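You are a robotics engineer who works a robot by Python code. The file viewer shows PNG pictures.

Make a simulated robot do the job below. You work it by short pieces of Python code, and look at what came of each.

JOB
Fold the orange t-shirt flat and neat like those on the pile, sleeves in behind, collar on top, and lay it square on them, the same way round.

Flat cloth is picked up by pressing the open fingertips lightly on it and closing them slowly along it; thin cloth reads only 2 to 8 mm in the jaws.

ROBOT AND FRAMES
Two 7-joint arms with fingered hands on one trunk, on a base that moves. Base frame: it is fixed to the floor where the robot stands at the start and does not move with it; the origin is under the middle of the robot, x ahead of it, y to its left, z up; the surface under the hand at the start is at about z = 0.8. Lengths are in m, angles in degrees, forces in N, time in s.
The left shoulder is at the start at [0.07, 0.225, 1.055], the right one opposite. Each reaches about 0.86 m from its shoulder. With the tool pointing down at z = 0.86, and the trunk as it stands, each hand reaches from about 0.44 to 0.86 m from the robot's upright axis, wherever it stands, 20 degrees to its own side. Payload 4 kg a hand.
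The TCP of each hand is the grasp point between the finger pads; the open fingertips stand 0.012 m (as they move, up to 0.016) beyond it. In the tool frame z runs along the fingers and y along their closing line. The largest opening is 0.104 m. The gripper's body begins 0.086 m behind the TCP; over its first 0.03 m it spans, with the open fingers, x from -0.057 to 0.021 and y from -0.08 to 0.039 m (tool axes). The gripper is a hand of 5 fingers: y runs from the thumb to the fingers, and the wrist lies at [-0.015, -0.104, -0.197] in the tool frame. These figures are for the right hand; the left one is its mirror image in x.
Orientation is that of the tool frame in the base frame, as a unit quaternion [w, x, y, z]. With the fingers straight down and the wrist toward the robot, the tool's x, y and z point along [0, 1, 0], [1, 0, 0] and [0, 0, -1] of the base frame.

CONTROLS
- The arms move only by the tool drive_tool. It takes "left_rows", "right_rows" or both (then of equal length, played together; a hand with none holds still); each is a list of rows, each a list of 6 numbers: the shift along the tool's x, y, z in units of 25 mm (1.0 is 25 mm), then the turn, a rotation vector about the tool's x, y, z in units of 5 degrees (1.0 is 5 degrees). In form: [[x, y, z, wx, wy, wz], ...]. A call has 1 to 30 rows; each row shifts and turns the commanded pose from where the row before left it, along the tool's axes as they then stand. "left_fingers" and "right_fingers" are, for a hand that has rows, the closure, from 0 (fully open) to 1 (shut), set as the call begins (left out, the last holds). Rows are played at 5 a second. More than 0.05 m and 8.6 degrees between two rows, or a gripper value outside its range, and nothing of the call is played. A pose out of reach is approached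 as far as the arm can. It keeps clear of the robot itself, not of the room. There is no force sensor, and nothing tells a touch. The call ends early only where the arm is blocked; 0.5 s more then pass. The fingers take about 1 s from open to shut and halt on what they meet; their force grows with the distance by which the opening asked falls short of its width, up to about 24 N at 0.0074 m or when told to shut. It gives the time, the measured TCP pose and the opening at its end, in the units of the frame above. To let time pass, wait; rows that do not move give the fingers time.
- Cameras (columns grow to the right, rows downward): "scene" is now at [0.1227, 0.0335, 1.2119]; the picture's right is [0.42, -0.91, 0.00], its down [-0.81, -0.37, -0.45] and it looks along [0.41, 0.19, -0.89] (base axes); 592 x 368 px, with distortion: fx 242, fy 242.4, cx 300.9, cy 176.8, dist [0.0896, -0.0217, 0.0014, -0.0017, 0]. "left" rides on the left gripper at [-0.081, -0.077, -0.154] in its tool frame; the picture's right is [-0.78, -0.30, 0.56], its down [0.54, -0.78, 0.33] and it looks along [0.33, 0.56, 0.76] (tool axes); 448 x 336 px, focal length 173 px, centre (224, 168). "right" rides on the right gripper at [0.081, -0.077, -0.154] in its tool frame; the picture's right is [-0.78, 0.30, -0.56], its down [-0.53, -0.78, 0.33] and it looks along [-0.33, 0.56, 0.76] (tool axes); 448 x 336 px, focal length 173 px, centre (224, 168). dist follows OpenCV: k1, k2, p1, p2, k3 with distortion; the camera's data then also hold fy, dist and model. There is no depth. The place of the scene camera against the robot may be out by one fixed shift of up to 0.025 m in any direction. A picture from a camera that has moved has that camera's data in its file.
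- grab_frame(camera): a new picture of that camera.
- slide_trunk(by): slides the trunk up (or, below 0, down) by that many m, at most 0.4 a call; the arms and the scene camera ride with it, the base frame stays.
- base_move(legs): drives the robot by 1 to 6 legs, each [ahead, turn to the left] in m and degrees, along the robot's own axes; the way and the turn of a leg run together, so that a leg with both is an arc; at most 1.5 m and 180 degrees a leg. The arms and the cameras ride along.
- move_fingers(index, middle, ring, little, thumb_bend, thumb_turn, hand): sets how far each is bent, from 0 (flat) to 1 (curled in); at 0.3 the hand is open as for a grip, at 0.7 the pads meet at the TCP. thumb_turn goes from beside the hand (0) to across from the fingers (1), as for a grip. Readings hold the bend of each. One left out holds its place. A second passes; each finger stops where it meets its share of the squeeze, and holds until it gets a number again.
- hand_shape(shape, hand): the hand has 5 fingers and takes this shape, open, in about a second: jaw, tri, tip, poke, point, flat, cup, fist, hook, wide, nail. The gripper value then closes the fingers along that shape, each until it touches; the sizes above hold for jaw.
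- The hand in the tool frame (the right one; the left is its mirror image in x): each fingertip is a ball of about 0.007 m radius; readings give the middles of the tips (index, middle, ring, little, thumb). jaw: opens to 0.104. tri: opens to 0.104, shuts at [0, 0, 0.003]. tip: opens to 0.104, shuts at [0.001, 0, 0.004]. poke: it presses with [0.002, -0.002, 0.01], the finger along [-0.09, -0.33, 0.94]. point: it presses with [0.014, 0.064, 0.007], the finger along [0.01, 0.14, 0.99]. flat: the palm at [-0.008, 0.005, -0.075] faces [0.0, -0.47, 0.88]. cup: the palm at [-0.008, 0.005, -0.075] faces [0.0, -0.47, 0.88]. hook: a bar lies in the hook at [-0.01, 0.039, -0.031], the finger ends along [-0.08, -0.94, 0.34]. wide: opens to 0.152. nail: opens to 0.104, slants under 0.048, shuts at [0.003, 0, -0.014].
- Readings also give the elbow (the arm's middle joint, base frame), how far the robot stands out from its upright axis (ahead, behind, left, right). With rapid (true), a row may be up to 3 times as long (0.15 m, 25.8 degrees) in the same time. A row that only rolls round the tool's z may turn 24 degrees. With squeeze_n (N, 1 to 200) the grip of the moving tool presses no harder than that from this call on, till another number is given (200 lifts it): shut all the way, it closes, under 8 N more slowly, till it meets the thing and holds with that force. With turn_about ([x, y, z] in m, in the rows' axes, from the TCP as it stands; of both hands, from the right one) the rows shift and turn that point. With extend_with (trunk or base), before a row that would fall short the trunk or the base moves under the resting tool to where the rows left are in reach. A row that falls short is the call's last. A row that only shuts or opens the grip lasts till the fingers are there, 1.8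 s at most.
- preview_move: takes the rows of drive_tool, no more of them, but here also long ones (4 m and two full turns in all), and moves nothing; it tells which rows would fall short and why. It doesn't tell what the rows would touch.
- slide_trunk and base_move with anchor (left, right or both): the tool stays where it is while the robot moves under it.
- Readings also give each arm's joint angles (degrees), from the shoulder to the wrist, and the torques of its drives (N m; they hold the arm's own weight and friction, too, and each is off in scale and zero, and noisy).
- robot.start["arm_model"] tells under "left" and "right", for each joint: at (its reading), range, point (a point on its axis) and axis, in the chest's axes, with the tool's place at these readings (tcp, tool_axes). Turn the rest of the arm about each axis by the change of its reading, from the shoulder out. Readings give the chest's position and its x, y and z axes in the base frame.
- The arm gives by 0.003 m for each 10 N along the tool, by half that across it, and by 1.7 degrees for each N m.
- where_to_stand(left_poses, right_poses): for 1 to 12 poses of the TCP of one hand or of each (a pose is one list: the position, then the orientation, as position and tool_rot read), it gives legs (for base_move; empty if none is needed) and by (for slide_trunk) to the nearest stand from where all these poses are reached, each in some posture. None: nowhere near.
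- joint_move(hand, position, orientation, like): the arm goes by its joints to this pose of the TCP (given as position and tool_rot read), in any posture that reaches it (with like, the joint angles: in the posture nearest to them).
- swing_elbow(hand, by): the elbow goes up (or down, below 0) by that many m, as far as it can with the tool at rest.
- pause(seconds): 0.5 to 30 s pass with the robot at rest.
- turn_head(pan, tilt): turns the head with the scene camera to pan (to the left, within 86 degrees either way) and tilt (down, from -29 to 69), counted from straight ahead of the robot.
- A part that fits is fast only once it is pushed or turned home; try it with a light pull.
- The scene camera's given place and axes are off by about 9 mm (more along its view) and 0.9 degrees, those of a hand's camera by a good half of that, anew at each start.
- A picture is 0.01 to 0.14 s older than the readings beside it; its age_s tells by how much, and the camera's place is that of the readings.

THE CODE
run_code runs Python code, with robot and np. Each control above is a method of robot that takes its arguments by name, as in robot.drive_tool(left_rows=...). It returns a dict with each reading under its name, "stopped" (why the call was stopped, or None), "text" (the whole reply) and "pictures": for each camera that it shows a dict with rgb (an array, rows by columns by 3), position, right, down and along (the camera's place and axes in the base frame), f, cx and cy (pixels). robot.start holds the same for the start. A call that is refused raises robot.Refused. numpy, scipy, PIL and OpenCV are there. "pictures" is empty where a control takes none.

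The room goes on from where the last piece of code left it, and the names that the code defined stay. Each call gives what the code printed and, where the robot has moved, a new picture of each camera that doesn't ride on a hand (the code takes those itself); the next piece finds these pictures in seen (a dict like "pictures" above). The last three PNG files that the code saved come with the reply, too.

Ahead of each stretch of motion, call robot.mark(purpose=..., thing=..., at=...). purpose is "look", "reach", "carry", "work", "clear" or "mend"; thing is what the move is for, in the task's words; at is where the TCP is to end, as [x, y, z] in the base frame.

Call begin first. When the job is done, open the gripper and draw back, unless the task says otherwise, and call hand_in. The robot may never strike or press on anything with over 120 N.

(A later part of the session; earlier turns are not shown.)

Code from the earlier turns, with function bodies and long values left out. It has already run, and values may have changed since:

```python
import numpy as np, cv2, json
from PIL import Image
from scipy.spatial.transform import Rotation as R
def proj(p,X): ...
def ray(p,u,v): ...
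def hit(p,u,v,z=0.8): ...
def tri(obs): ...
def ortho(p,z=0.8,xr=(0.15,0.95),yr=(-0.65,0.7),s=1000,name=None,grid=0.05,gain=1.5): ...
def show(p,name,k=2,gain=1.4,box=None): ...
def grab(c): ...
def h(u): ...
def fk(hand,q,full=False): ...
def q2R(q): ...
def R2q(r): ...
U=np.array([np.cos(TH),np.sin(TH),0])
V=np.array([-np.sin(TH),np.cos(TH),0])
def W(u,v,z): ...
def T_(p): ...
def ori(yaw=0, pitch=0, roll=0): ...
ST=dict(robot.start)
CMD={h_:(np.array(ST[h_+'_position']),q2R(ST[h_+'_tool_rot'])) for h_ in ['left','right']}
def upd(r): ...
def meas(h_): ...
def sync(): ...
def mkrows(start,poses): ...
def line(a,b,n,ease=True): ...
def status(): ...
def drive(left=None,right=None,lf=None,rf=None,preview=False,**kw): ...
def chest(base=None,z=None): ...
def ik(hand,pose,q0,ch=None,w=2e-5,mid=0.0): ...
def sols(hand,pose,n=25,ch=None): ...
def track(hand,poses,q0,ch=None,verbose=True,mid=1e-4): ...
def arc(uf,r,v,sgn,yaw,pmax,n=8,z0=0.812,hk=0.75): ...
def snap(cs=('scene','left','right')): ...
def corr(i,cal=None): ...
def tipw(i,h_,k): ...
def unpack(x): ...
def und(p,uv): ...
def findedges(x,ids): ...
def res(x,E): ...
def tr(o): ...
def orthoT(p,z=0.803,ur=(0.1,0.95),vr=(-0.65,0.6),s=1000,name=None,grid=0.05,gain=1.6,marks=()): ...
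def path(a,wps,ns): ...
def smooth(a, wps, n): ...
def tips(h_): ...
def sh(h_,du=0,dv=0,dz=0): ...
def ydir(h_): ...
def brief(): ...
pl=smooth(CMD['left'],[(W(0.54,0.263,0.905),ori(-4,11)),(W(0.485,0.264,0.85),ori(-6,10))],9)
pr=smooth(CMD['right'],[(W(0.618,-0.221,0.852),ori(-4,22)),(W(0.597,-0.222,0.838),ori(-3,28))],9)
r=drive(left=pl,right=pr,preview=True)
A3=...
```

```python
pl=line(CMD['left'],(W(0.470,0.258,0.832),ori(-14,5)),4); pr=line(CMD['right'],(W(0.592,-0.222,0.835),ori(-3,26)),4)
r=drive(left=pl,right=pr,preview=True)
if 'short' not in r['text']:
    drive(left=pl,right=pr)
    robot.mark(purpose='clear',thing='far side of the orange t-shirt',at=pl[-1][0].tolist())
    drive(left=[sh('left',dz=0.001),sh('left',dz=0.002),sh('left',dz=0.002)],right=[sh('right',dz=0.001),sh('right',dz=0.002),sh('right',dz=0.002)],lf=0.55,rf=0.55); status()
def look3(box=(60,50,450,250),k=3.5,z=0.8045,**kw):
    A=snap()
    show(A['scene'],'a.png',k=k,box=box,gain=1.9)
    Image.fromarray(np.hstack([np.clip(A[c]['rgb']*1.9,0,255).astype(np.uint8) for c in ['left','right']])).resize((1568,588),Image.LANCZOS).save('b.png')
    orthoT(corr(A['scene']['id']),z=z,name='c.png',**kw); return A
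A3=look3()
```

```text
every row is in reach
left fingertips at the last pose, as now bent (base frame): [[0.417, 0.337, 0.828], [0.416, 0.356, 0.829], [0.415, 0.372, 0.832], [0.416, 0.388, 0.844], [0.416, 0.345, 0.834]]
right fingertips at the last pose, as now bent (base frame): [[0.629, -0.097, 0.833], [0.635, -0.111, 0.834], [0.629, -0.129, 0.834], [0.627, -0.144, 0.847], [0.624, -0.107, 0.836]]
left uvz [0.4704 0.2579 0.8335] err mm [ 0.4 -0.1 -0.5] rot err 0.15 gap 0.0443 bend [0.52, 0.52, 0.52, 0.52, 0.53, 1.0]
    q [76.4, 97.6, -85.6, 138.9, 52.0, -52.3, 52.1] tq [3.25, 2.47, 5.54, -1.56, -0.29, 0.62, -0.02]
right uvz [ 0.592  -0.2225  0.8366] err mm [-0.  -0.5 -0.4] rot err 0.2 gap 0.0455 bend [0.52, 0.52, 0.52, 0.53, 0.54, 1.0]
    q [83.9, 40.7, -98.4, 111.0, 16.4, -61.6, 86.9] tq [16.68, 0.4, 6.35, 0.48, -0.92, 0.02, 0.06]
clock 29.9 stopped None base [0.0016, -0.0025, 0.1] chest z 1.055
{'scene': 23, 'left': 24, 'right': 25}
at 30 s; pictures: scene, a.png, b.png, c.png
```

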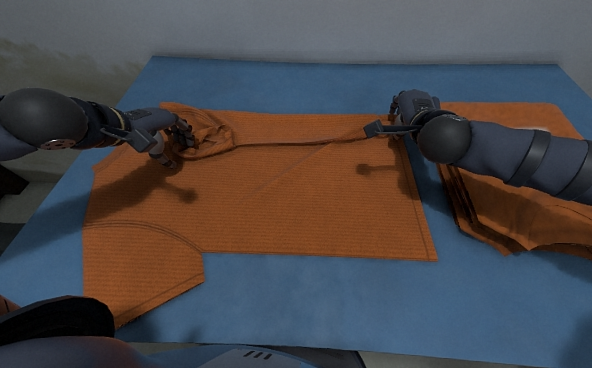

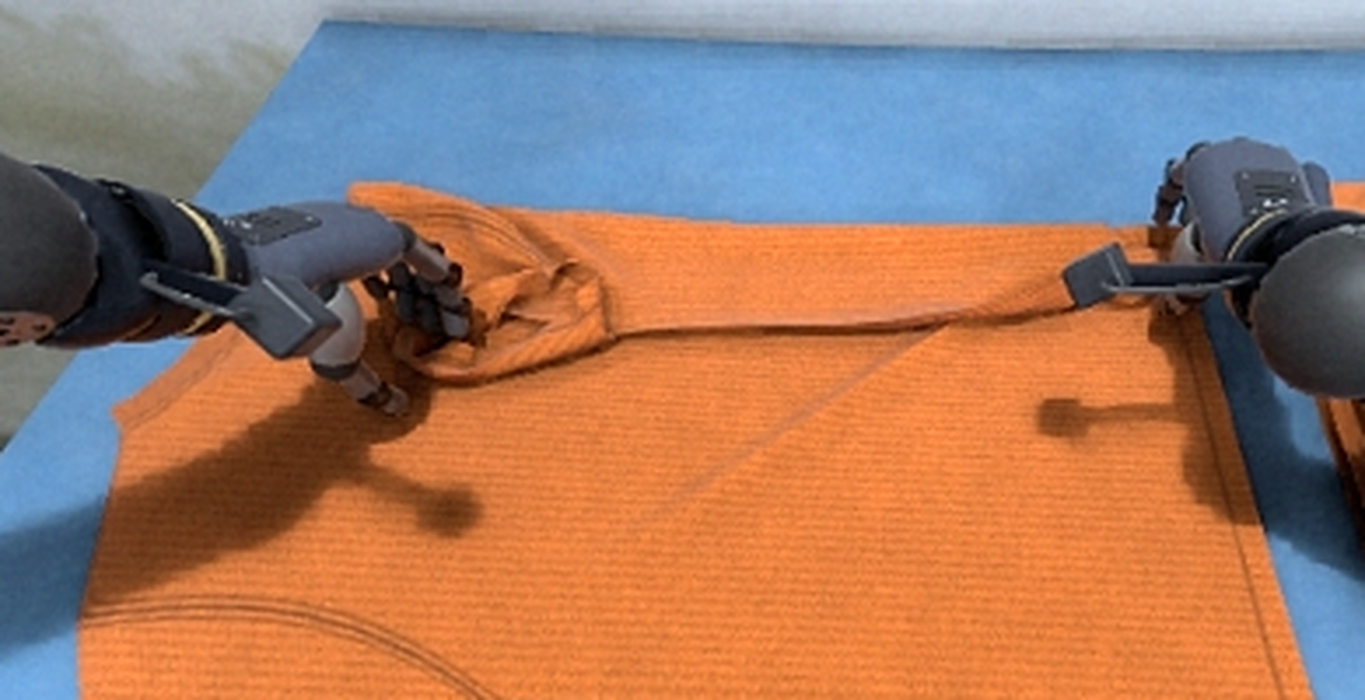

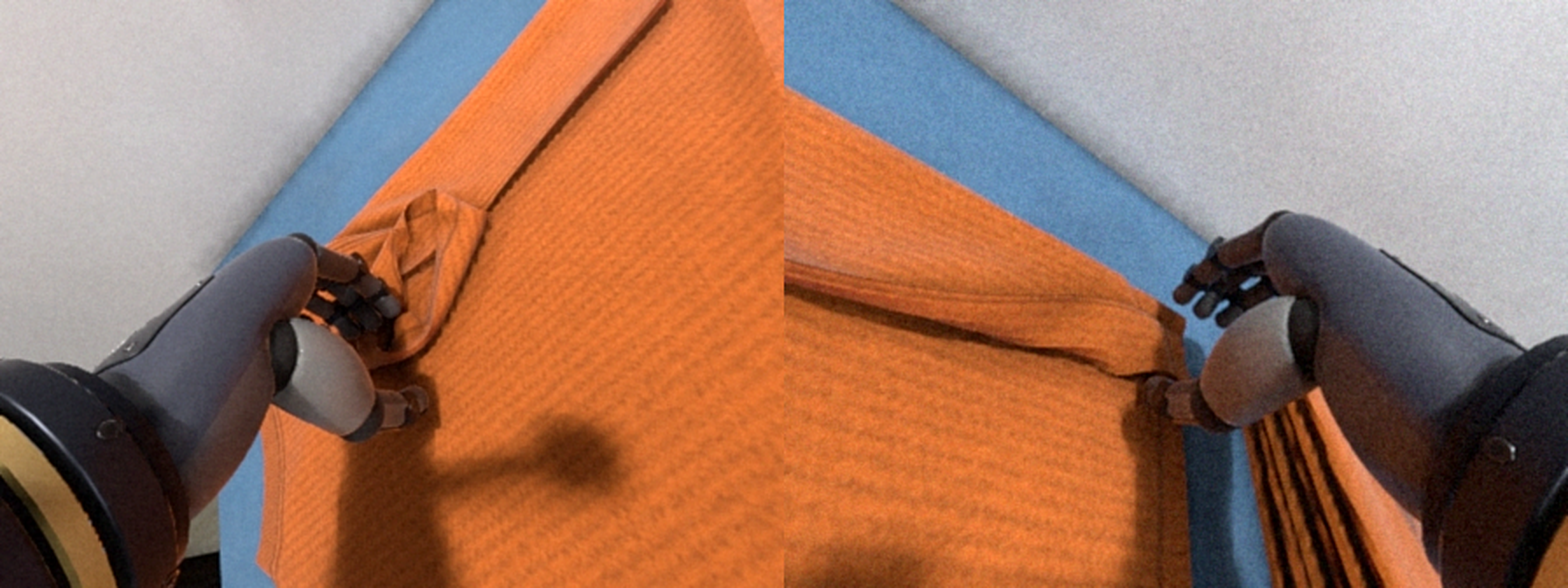

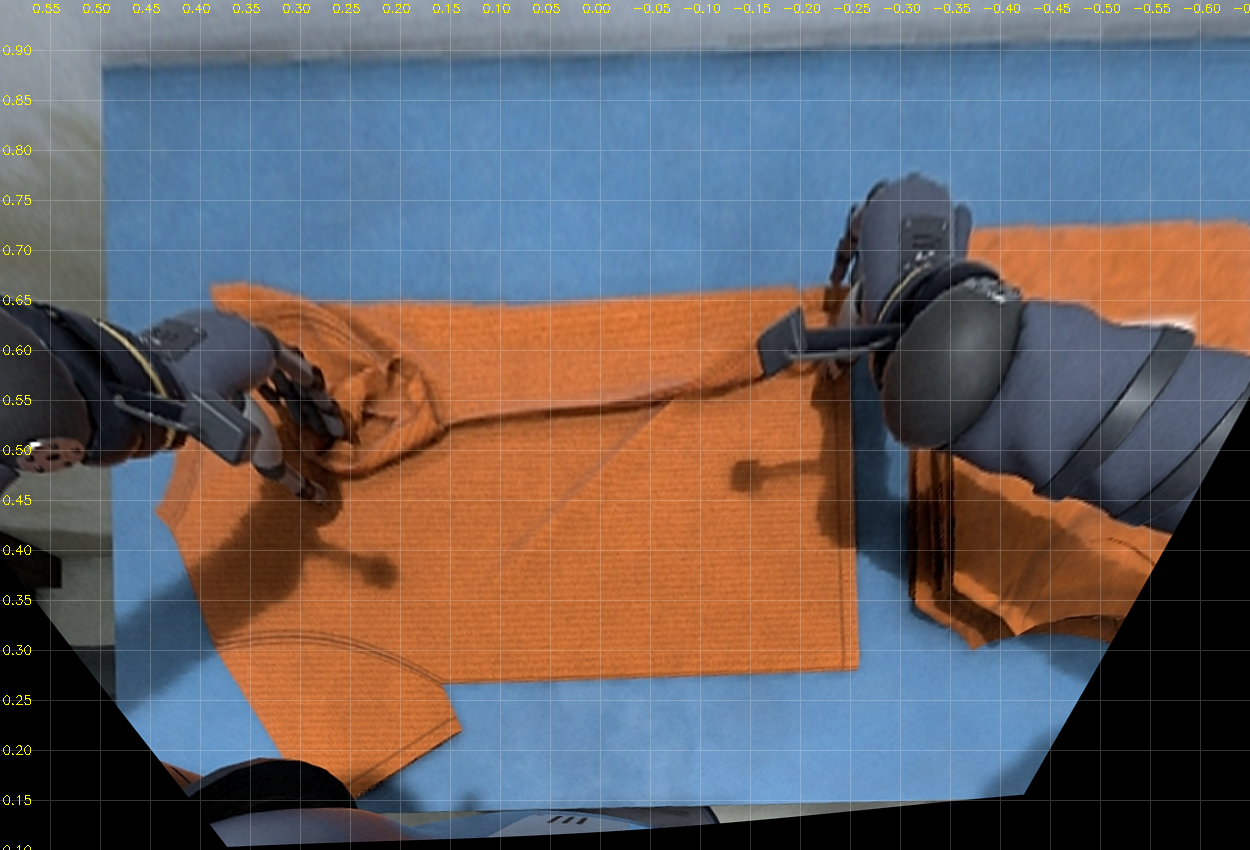

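```python
def t1(o):
    X,e=tri([(corr(i),u,v) for i,u,v in o]); return T_(X).round(4),np.round(e,4)
print('cuff B',t1([(24,249.7,108),(23,223.4,125.7)]),'armpit',t1([(24,279,121),(23,236,146)]))
print(tips('left').round(3),tips('right').round(3))
show(A3['left'],'a.png',k=7,box=(160,85,310,250),gain=2.0)
show(A3['scene'],'b.png',k=10,box=(140,90,260,180),gain=2.0)
orthoT(corr(25),z=0.81,ur=(0.48,0.72),vr=(-0.32,0.05),s=3000,grid=0.02,gain=2.3,name='c.png',marks=[[t] for t in tips('right')])
```

```text
cuff B (array([0.5227, 0.1692, 0.8602]), array([0.0054, 0.0054])) armpit (array([0.5128, 0.1505, 0.8144]), array([0.0003, 0.0003]))
[[0.498 0.245 0.832]
 [0.502 0.261 0.832]
 [0.507 0.277 0.836]
 [0.511 0.291 0.848]
 [0.441 0.265 0.828]] [[ 0.622 -0.217  0.847]
 [ 0.62  -0.235  0.846]
 [ 0.618 -0.251  0.85 ]
 [ 0.613 -0.267  0.862]
 [ 0.565 -0.221  0.82 ]]
at 30 s; pictures: a.png, b.png, c.png
```

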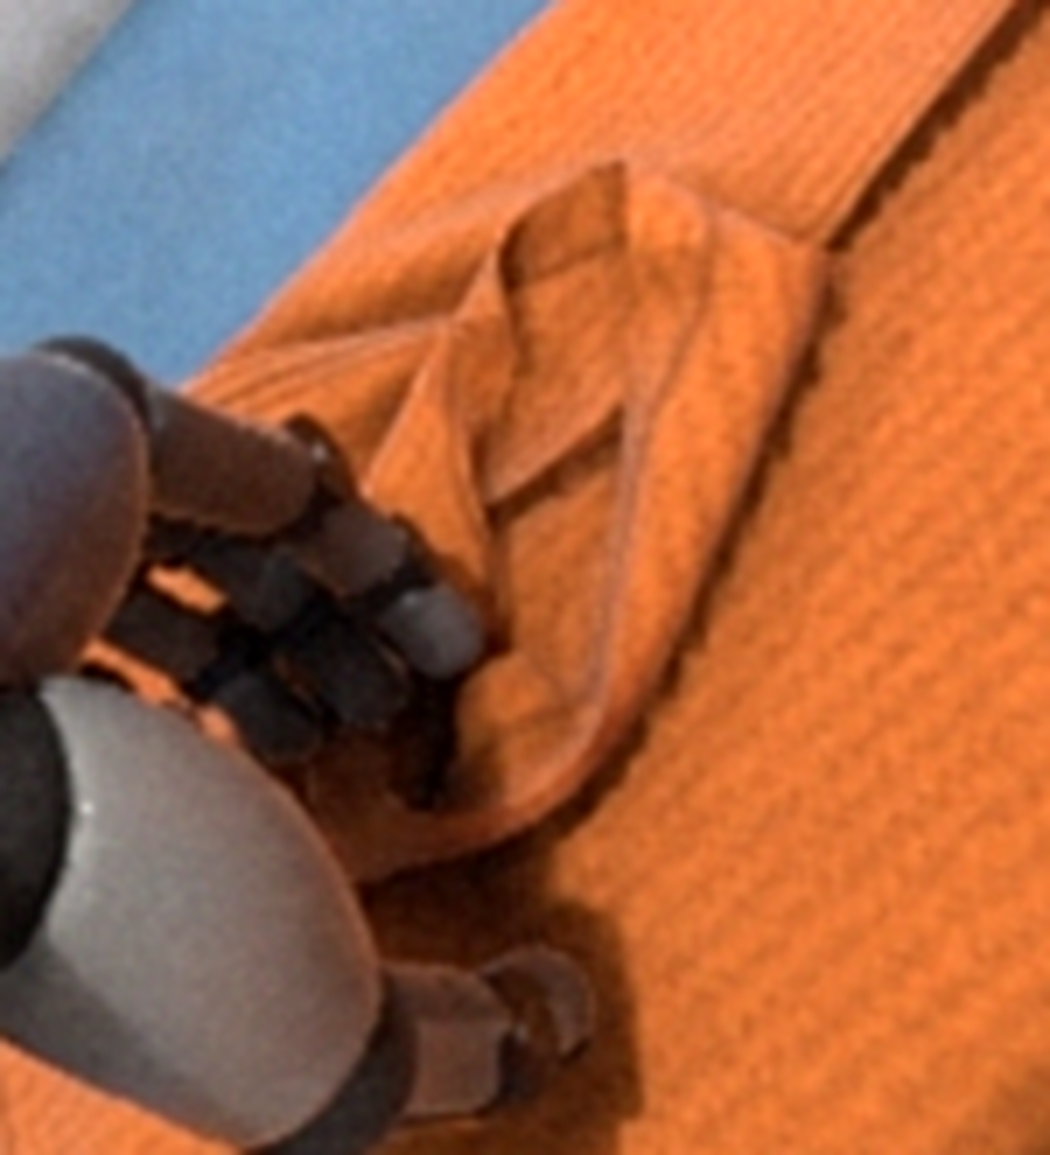

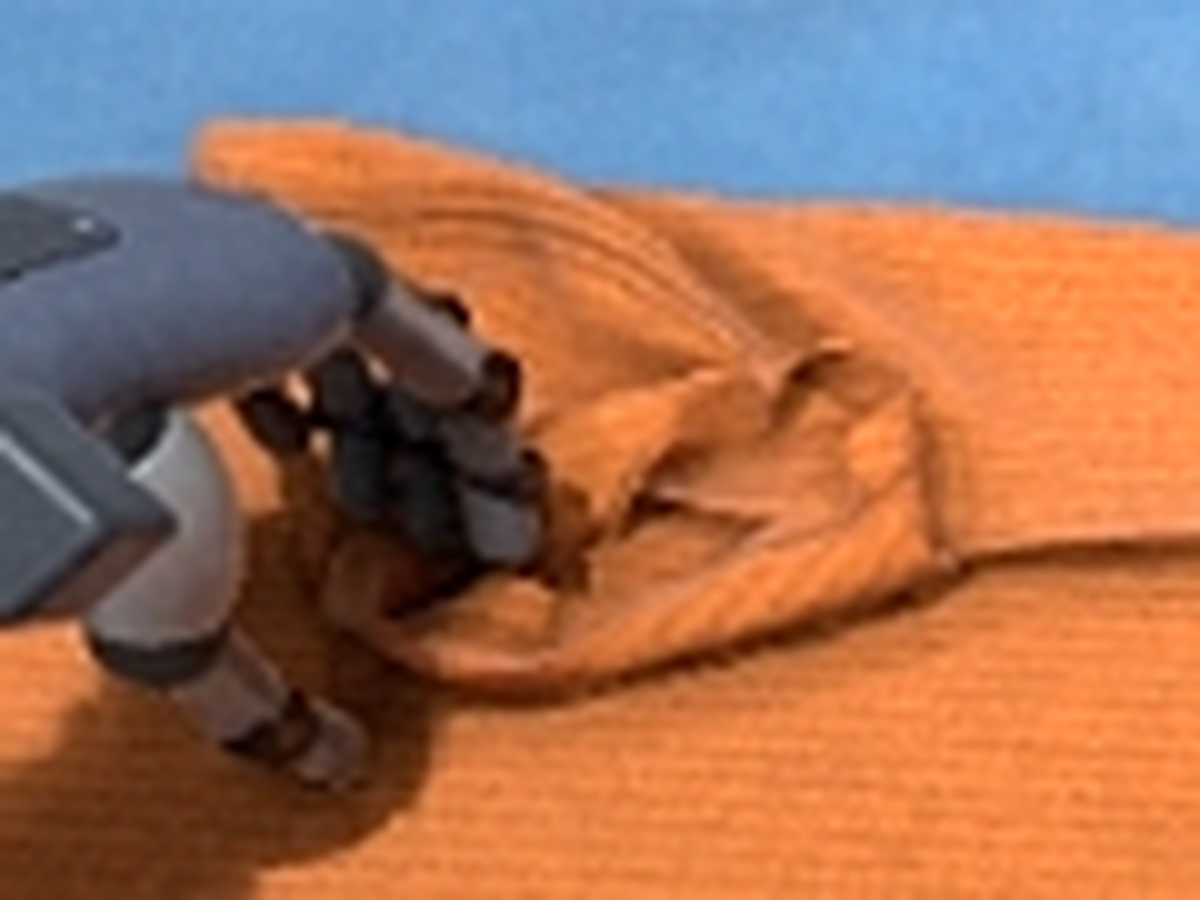

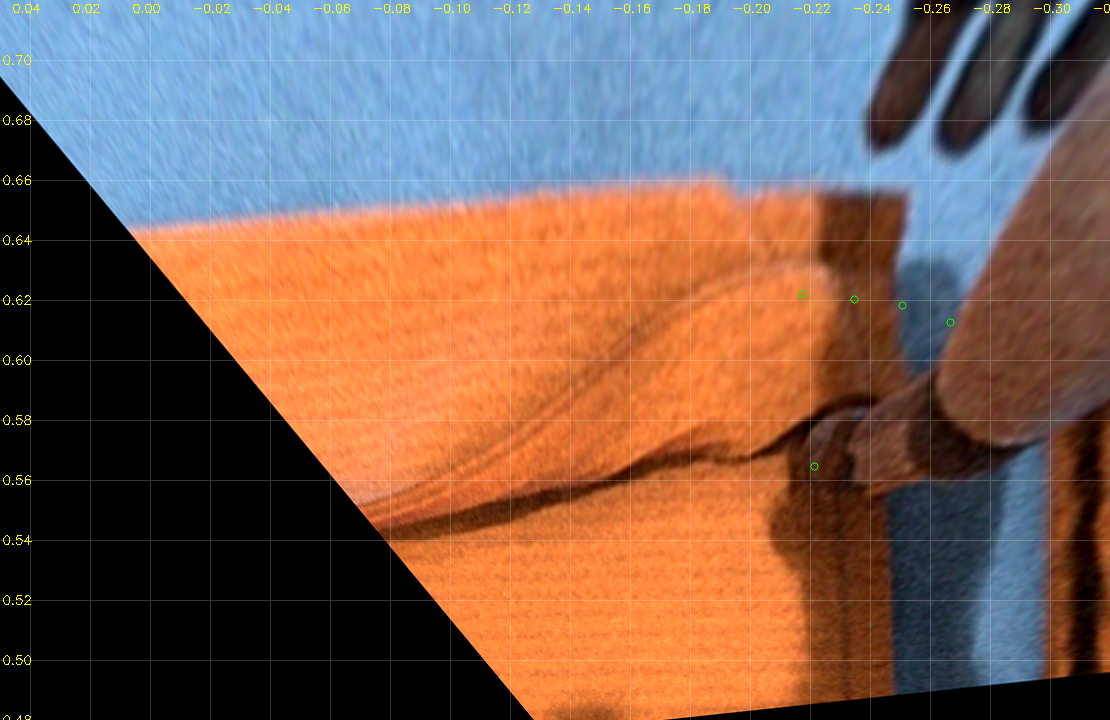

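```python
def at_tip(h_,uvz,o,k=(0,1)):
    off=np.mean([ST[h_+'_fingertips'][i] for i in k],0); return (W(*uvz)-o.apply(off),o)
wl=[at_tip('left',(0.505,0.252,0.824),ori(-20,-6)),at_tip('left',(0.46,0.243,0.8195),ori(-26,-14)),at_tip('left',(0.415,0.235,0.8185),ori(-30,-21)),at_tip('left',(0.39,0.232,0.835),ori(-30,-24))]
wr=[at_tip('right',(0.648,-0.222,0.842),ori(-3,0)),at_tip('right',(0.645,-0.222,0.822),ori(-3,-10)),at_tip('right',(0.59,-0.222,0.8205),ori(-3,-12)),at_tip('right',(0.545,-0.222,0.8195),ori(-3,-14)),at_tip('right',(0.52,-0.222,0.835),ori(-3,-15))]
pl=smooth(CMD['left'],wl,18); pr=smooth(CMD['right'],wr,18)
for p in pr[:9]: print([T_(p[0]+p[1].apply(ST['right_fingertips'][k])).round(3).tolist() for k in (0,4)])
r=drive(left=pl,right=pr,preview=True)
if 'short' not in r['text']:
    robot.mark(purpose='work',thing='smooth the far cuff and hem corner flat',at=pl[-1][0].tolist())
    drive(left=pl,right=pr); status()
    A3=look3()
```

```text
[[0.627, -0.216, 0.848], [0.568, -0.22, 0.824]]
[[0.632, -0.216, 0.849], [0.572, -0.219, 0.828]]
[[0.637, -0.215, 0.849], [0.576, -0.219, 0.832]]
[[0.642, -0.214, 0.848], [0.58, -0.218, 0.835]]
[[0.646, -0.214, 0.846], [0.583, -0.217, 0.838]]
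[[0.648, -0.213, 0.844], [0.585, -0.217, 0.841]]
[[0.649, -0.213, 0.841], [0.585, -0.217, 0.844]]
[[0.648, -0.213, 0.83], [0.585, -0.217, 0.838]]
[[0.645, -0.213, 0.822], [0.583, -0.217, 0.834]]
every row is in reach
left fingertips at the last pose, as now bent (base frame): [[0.335, 0.296, 0.835], [0.34, 0.312, 0.835], [0.348, 0.326, 0.838], [0.359, 0.338, 0.848], [0.284, 0.32, 0.861]]
right fingertips at the last pose, as now bent (base frame): [[0.552, -0.108, 0.835], [0.553, -0.125, 0.835], [0.558, -0.141, 0.839], [0.565, -0.156, 0.85], [0.493, -0.123, 0.852]]
left uvz [0.3671 0.2431 0.8502] err mm [ 0.4  0.5 -0.4] rot err 0.2 gap 0.0455 bend [0.52, 0.52, 0.52, 0.52, 0.53, 1.0]
    q [80.2, 90.0, -76.0, 140.2, 86.5, -81.7, 32.0] tq [3.85, 1.22, 5.25, -2.25, 0.11, 0.23, -0.03]
right uvz [ 0.4911 -0.219   0.8467] err mm [-0.4 -0.5 -0.2] rot err 0.11 gap 0.0466 bend [0.52, 0.52, 0.52, 0.52, 0.52, 1.0]
    q [96.9, 39.0, -97.2, 106.4, 74.9, -74.7, 61.9] tq [16.71, -0.75, 6.43, -0.96, -0.31, 0.12, 0.1]
clock 34.4 stopped None base [0.0016, -0.0025, 0.1] chest z 1.0555
{'scene': 26, 'left': 27, 'right': 28}
at 35 s; pictures: scene, a.png, b.png, c.png
```

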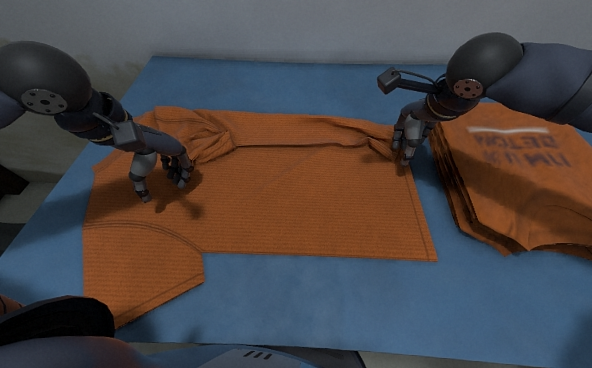

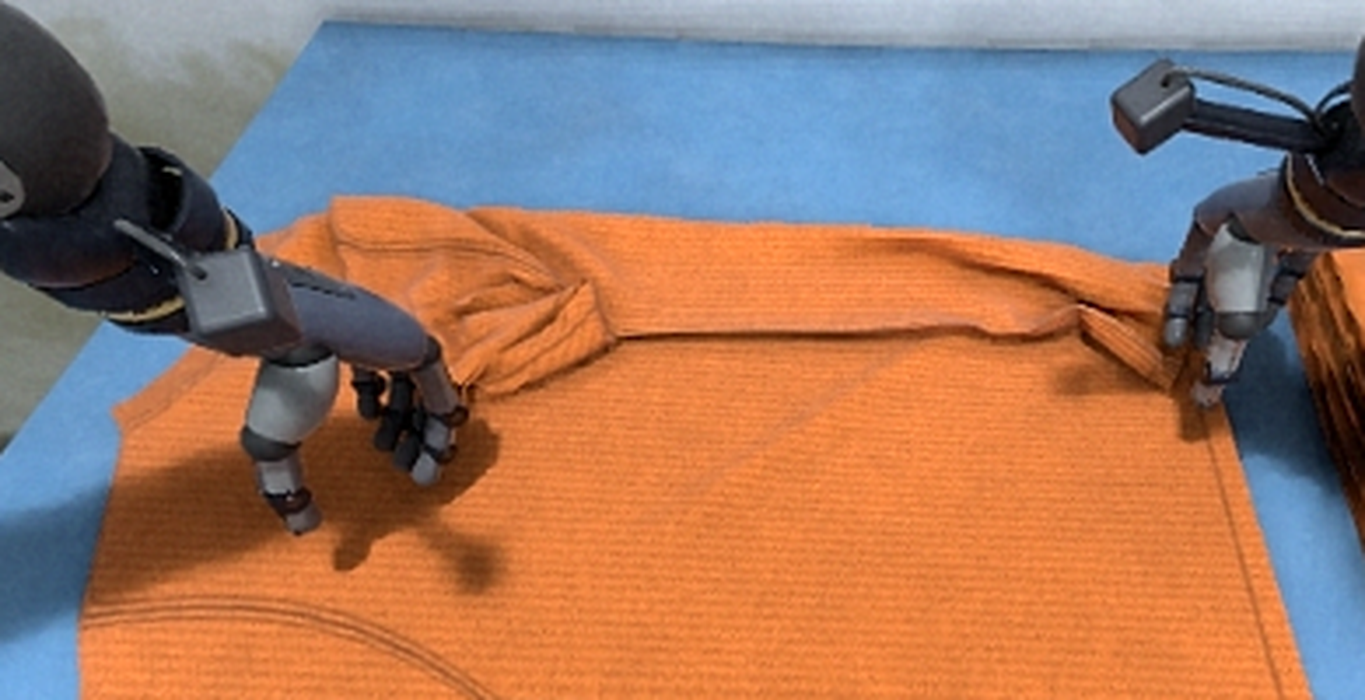

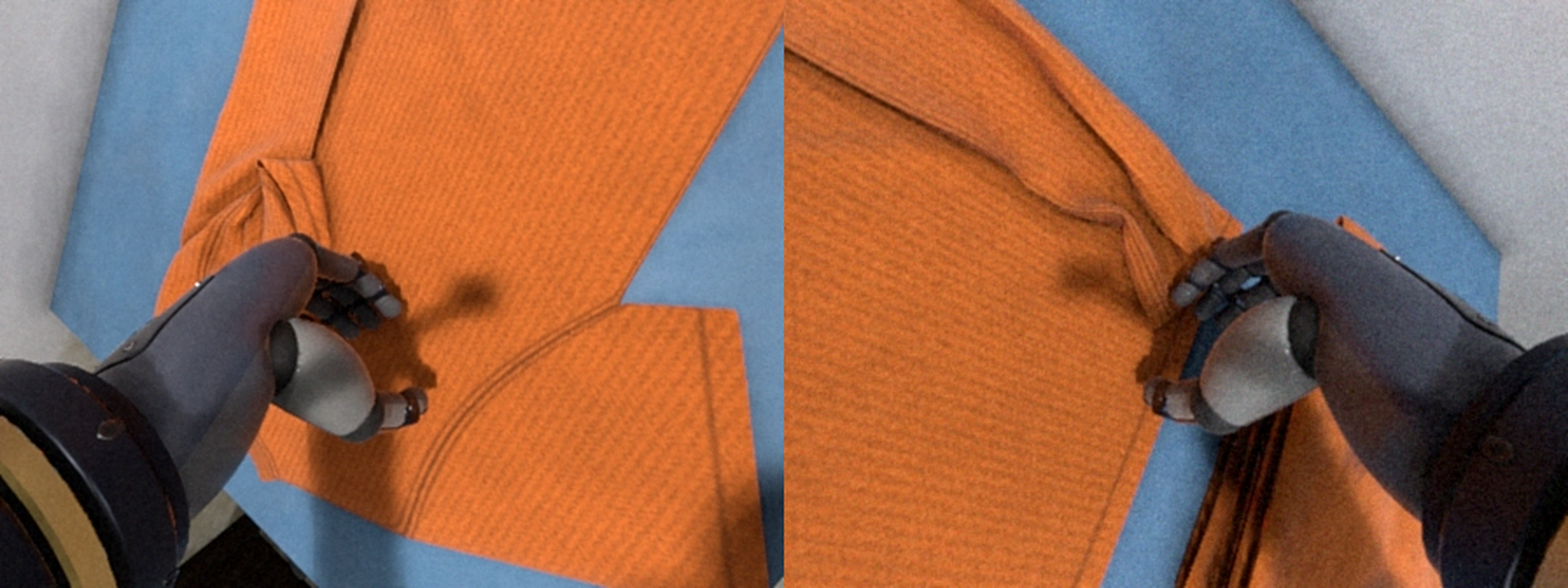

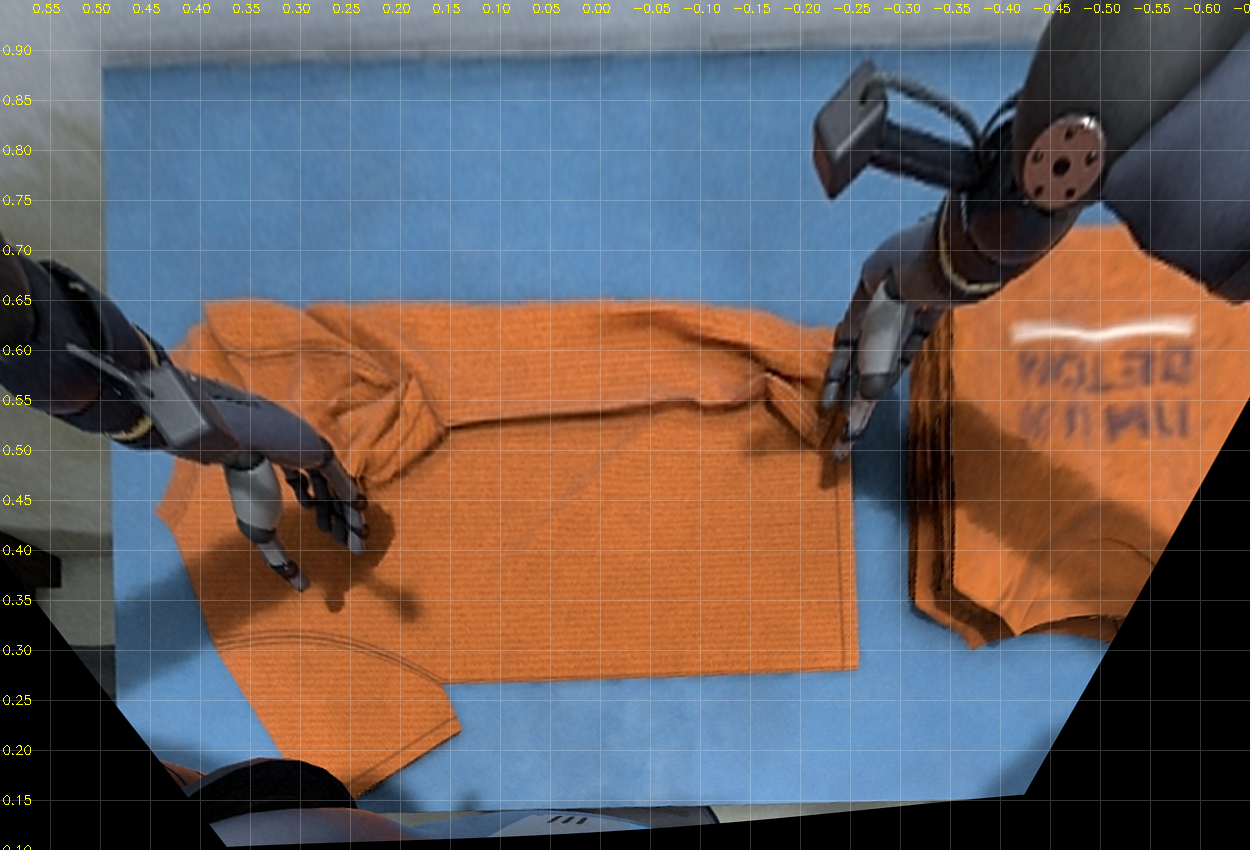

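```python
pl=smooth(CMD['left'],[(W(0.40,0.27,0.895),ori(-24,-16)),(W(0.49,0.34,0.92),ori(-12,0))],8); pr=smooth(CMD['right'],[(W(0.50,-0.225,0.89),ori(-3,-10)),(W(0.575,-0.27,0.925),ori(0,0))],8)
r=drive(left=pl,right=pr,preview=True)
if 'short' not in r['text']:
    robot.mark(purpose='mend',thing='curled far cuff and bunched far hem corner',at=pl[-1][0].tolist())
    drive(left=pl,right=pr); status()
    A3=snap()
def pair(A,h_,ur,vr,name,z=0.812,s=2600):
    a=orthoT(corr(A['scene']['id']),z=z,ur=ur,vr=vr,s=s,grid=0.02,gain=2.1); b=orthoT(corr(A[h_]['id']),z=z,ur=ur,vr=vr,s=s,grid=0.02,gain=2.1)
    Image.fromarray(np.hstack([a,b])).save(name)
pair(A3,'left',(0.38,0.69),(0.11,0.41),'a.png'); pair(A3,'right',(0.44,0.70),(-0.29,0.01),'b.png')
show(A3['scene'],'c.png',k=4,box=(80,80,450,220),gain=1.9)
```

```text
every row is in reach
left fingertips at the last pose, as now bent (base frame): [[0.444, 0.423, 0.916], [0.445, 0.44, 0.916], [0.446, 0.456, 0.92], [0.448, 0.471, 0.932], [0.382, 0.43, 0.917]]
right fingertips at the last pose, as now bent (base frame): [[0.645, -0.14, 0.921], [0.648, -0.157, 0.921], [0.652, -0.173, 0.925], [0.657, -0.188, 0.937], [0.585, -0.159, 0.922]]
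left uvz [0.4912 0.3402 0.9193] err mm [ 1.2  0.2 -0.7] rot err 0.26 gap 0.0455 bend [0.52, 0.52, 0.52, 0.52, 0.53, 1.0]
    q [90.1, 101.3, -77.6, 124.7, 82.2, -66.3, 25.3] tq [2.44, 0.34, 6.45, -2.37, -0.11, 0.86, -0.1]
right uvz [ 0.5747 -0.2705  0.9244] err mm [-0.3 -0.5 -0.6] rot err 0.15 gap 0.0466 bend [0.52, 0.52, 0.52, 0.52, 0.52, 1.0]
    q [100.8, 42.0, -93.2, 97.2, 71.6, -67.0, 48.8] tq [17.65, -0.08, 6.73, -1.24, -0.57, 0.47, 0.09]
clock 36.7 stopped None base [0.0016, -0.0025, 0.1] chest z 1.0549
{'scene': 29, 'left': 30, 'right': 31}
at 37 s; pictures: scene, a.png, b.png, c.png
```

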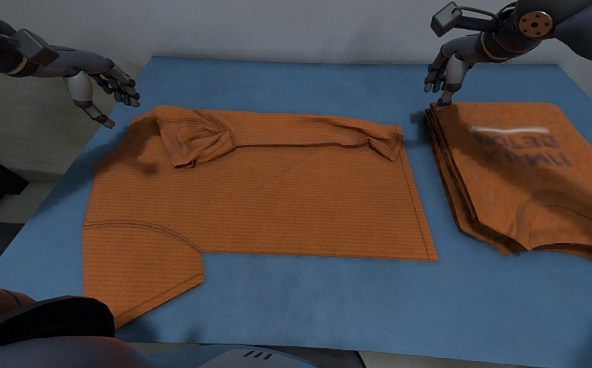

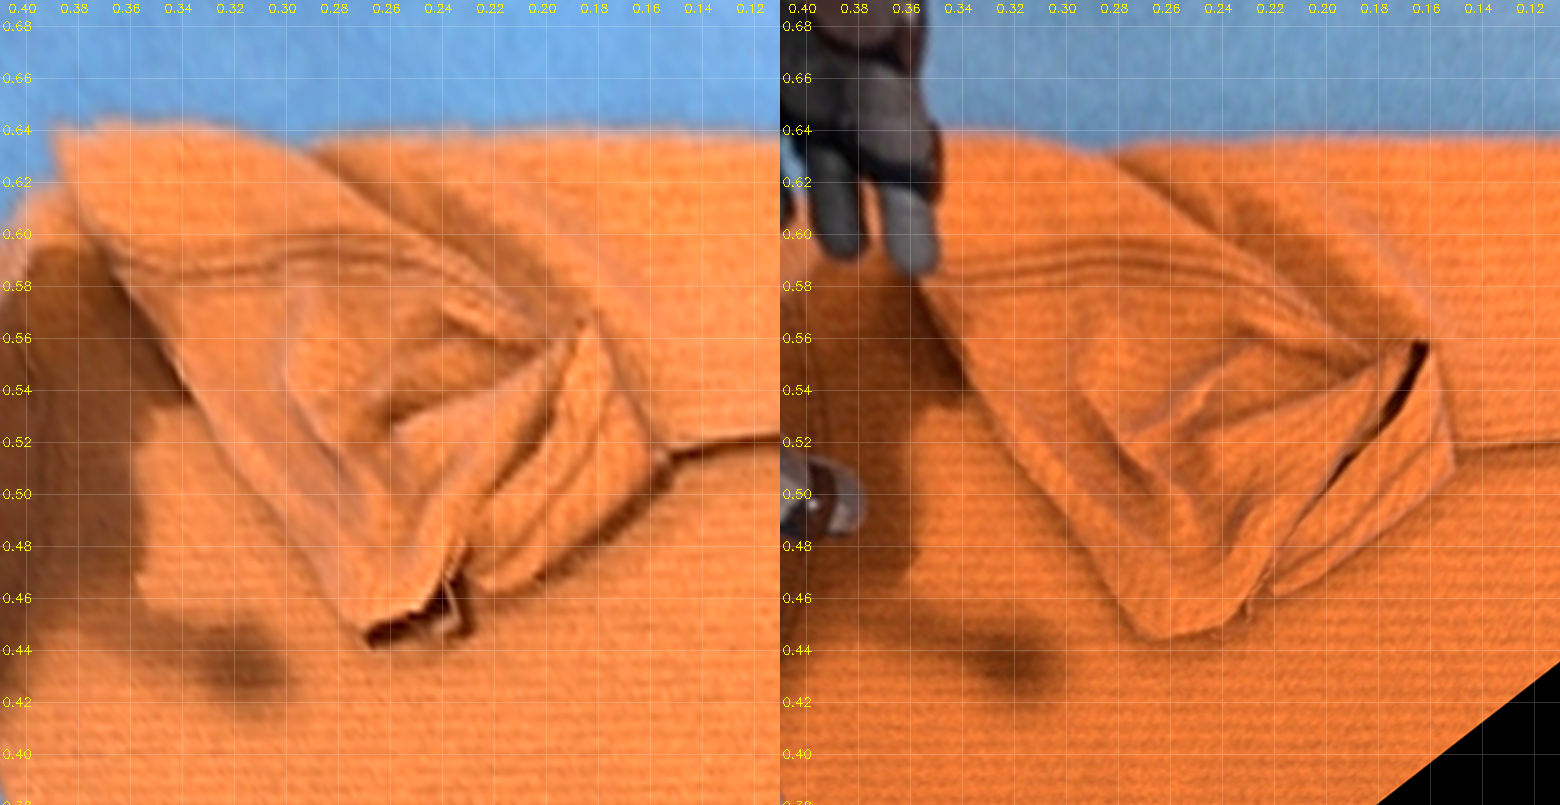

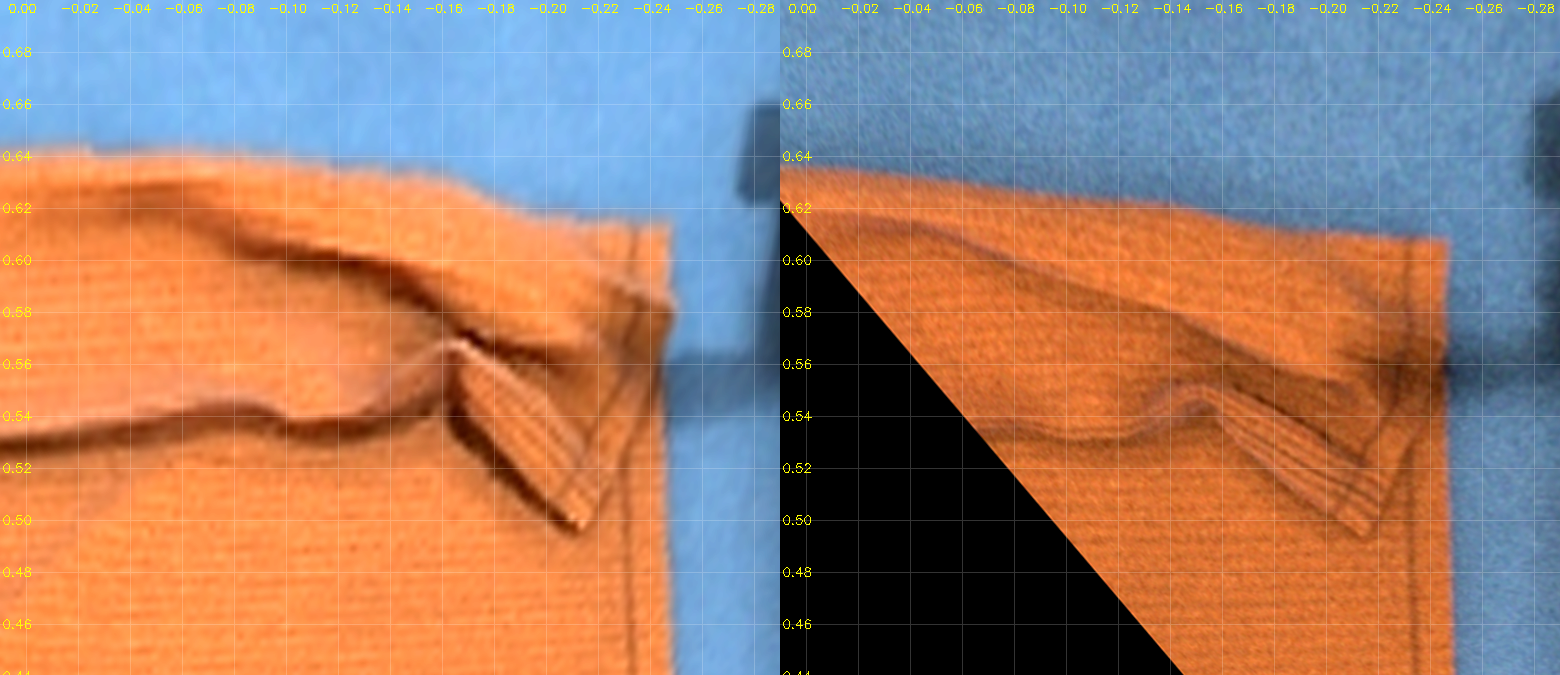

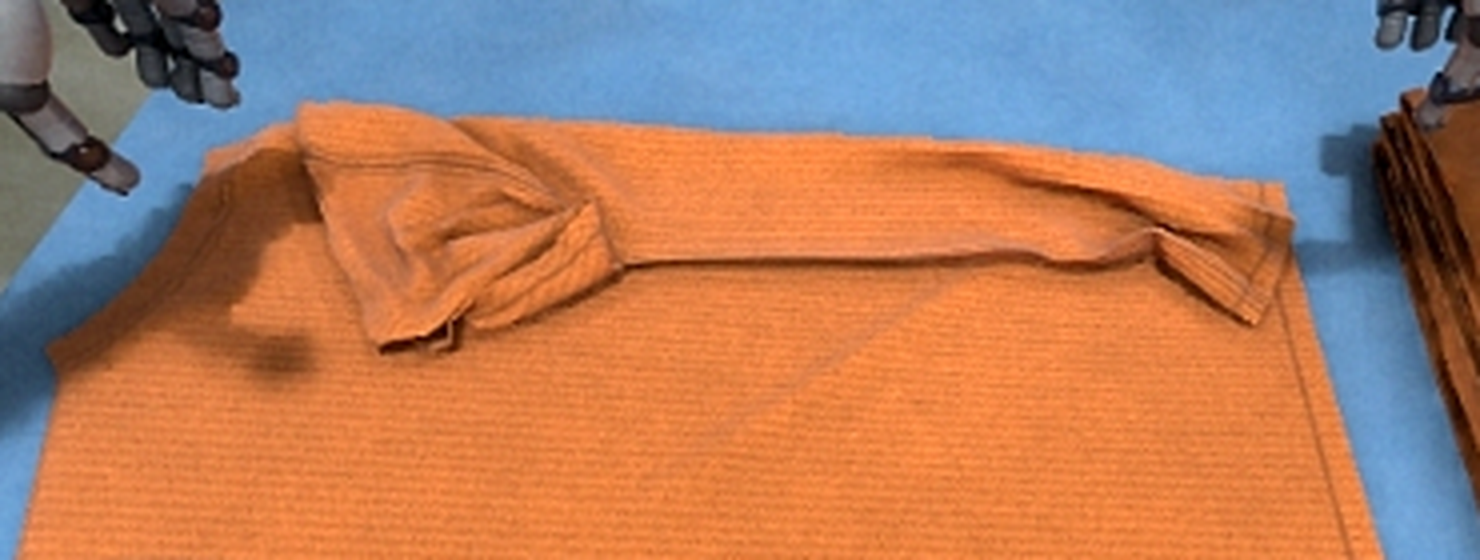

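```python
def o2(yaw,tu=0,tv=0,pitch=0):
    # tu>0: fingers point away from me (+u); tv>0: fingers point left (+v)
    return R.from_rotvec(U*np.radians(tv))*R.from_rotvec(-V*np.radians(tu))*ori(yaw,pitch)
gL=(W(0.460,0.258,0.845),o2(-75,8)); gR=(W(0.515,-0.209,0.845),o2(80,8))
pl=smooth(CMD['left'],[(W(0.465,0.275,0.885),o2(-58,5)),gL],15); pr=smooth(CMD['right'],[(W(0.525,-0.22,0.89),o2(62,5)),gR],15)
r=drive(left=pl,right=pr,preview=True)
if 'short' not in r['text']:
    robot.mark(purpose='mend',thing='tip of the far sleeve and far hem corner',at=gL[0].tolist())
    drive(left=pl,right=pr,lf=0.69,rf=0.66); status()
    A3=snap()
def hv(A,name='a.png',z=0.812,half=0.09,s=4000,hs=('left','right')):
    ims=[]
    for h_ in hs:
        c=T_(meas(h_)[0]).round(2)
        im=orthoT(corr(A[h_]['id']),z=z,ur=(c[0]-half,c[0]+half+1e-6),vr=(c[1]-half,c[1]+half+1e-6),s=s,grid=0.02,gain=2.2,marks=[[t] for t in tips(h_)]); n=int(2*half*s)-1; ims.append(im[:n,:n])
    Image.fromarray(np.hstack(ims)).save(name)
hv(A3); print(tips('left').round(4),tips('right').round(4))
```

```text
every row is in reach
left fingertips at the last pose, as now bent (base frame): [[0.409, 0.314, 0.841], [0.425, 0.32, 0.843], [0.438, 0.327, 0.849], [0.451, 0.332, 0.863], [0.387, 0.372, 0.841]]
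right fingertips at the last pose, as now bent (base frame): [[0.539, -0.073, 0.841], [0.556, -0.074, 0.843], [0.571, -0.073, 0.849], [0.585, -0.071, 0.863], [0.546, -0.136, 0.841]]
left uvz [0.4601 0.2581 0.8446] err mm [ 0.1  0.1 -0.4] rot err 0.24 gap 0.032 bend [0.57, 0.58, 0.58, 0.58, 0.57, 1.0]
    q [85.6, 96.2, -89.5, 121.9, 111.0, -52.7, -48.9] tq [3.86, 1.22, 6.05, -1.84, 0.58, 0.57, -0.04]
right uvz [ 0.5147 -0.2092  0.8444] err mm [-0.3 -0.2 -0.6] rot err 0.24 gap 0.0351 bend [0.57, 0.57, 0.56, 0.56, 0.57, 1.0]
    q [84.6, 43.6, -85.3, 93.8, 108.7, -58.7, -50.1] tq [16.64, 1.14, 6.92, -0.47, 0.45, 0.52, 0.03]
clock 40.2 stopped None base [0.0016, -0.0025, 0.1] chest z 1.0568
{'scene': 32, 'left': 33, 'right': 34}
[[0.4603 0.2345 0.8403]
 [0.477  0.2389 0.8426]
 [0.4921 0.2413 0.8491]
 [0.5052 0.2439 0.8623]
 [0.4537 0.2804 0.8408]] [[ 0.5145 -0.1837  0.8403]
 [ 0.5309 -0.1877  0.8424]
 [ 0.5454 -0.1889  0.8486]
 [ 0.5595 -0.1889  0.8625]
 [ 0.5103 -0.2359  0.8402]]
at 40 s; pictures: scene, a.png
```

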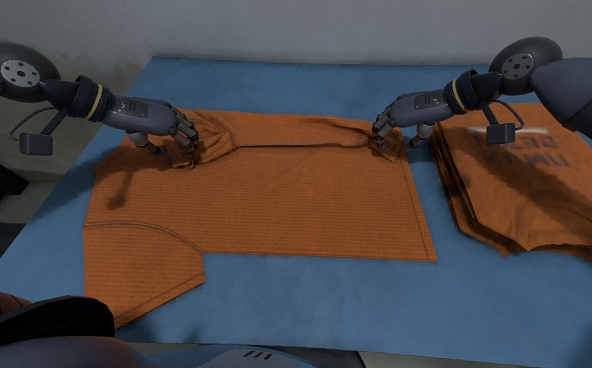

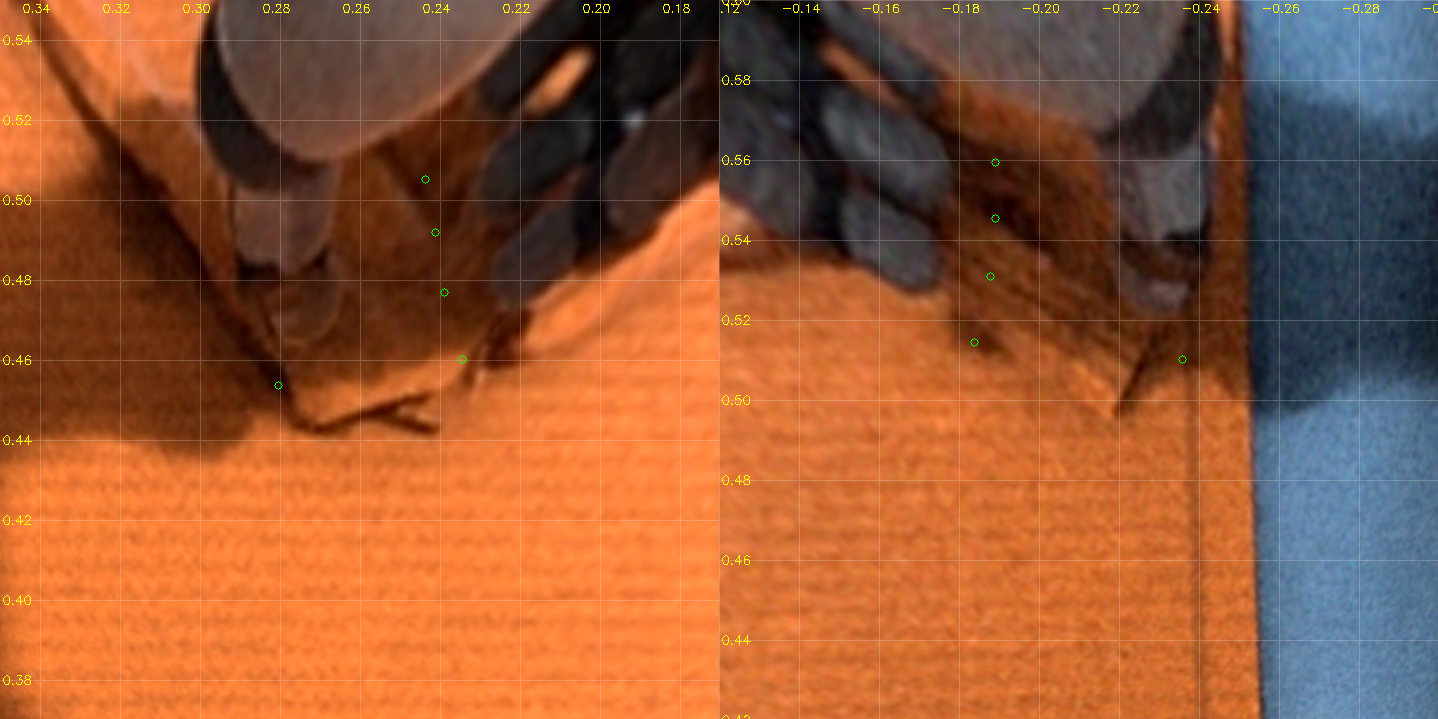

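```python
gL=(W(0.462,0.260,0.8162),o2(-75,8)); gR=(W(0.518,-0.2115,0.8160),o2(80,8))
robot.mark(purpose='mend',thing='pinch the tip of the far sleeve and far hem corner',at=gL[0].tolist())
drive(left=line(CMD['left'],gL,4),right=line(CMD['right'],gR,4)); brief()
for c in [0.8,0.9,1.0]:
    drive(left=[CMD['left']],right=[CMD['right']],lf=c,rf=c); print(c,ST['clock']); brief()
def hz(A,name='b.png',box=(130,100,330,260),k=3.8):
    a=np.hstack([np.clip(A[c]['rgb'][box[1]:box[3],box[0]:box[2]]*2.2,0,255).astype(np.uint8) for c in ['left','right']])
    Image.fromarray(a).resize((int(a.shape[1]*k),int(a.shape[0]*k)),Image.LANCZOS).save(name)
A3=snap(); hz(A3)
```

```text
left err [-0.2 -0.3  0.9] gap 0.0322 tips z [0.8128 0.8151 0.8216 0.8348 0.8133] y [ 0.0227  0.0227  0.0245  0.0258 -0.0234] tq [3.12, 1.34, 5.2, -1.61]
right err [-0.6  0.3 -0.1] gap 0.0351 tips z [0.8115 0.8139 0.8201 0.834  0.8117] y [ 0.0232  0.0239  0.0253  0.028  -0.0271] tq [17.36, 1.63, 6.4, 0.27]
0.8 42.1
left err [-0.  -0.7  0.4] gap 0.022 tips z [0.8137 0.8152 0.8205 0.8345 0.8158] y [ 0.0147  0.0172  0.0146  0.0173 -0.0092] tq [3.18, 1.3, 5.51, -1.75]
right err [-0.7  0.2  0. ] gap 0.0259 tips z [0.8127 0.8145 0.8204 0.8338 0.814 ] y [ 0.017   0.019   0.016   0.0181 -0.0138] tq [17.2, 1.15, 6.49, 0.36]
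0.9 43.0
left err [-0.3 -0.3  0.4] gap 0.013 tips z [0.8141 0.8154 0.8203 0.8346 0.8166] y [ 0.0137  0.0116  0.0086  0.011  -0.0037] tq [3.7, 1.43, 5.79, -1.67]
right err [-0.6  0.4  0.2] gap 0.0137 tips z [0.8124 0.8163 0.8203 0.8337 0.818 ] y [ 0.0129  0.0118  0.0115  0.0132 -0.001 ] tq [16.82, 1.23, 6.56, 0.24]
1.0 43.6
left err [-0.3 -0.4  0.6] gap 0.0085 tips z [0.8126 0.8157 0.8196 0.8345 0.8168] y [ 0.0134  0.0111  0.0066  0.0084 -0.0037] tq [3.21, 1.84, 5.47, -1.64]
right err [-0.8  0.5  0.3] gap 0.0077 tips z [0.8116 0.8144 0.8204 0.834  0.8171] y [ 0.0128  0.0086  0.0061  0.009  -0.0007] tq [16.74, 1.11, 6.33, -0.21]
{'scene': 35, 'left': 36, 'right': 37}
at 44 s; pictures: scene, b.png
```

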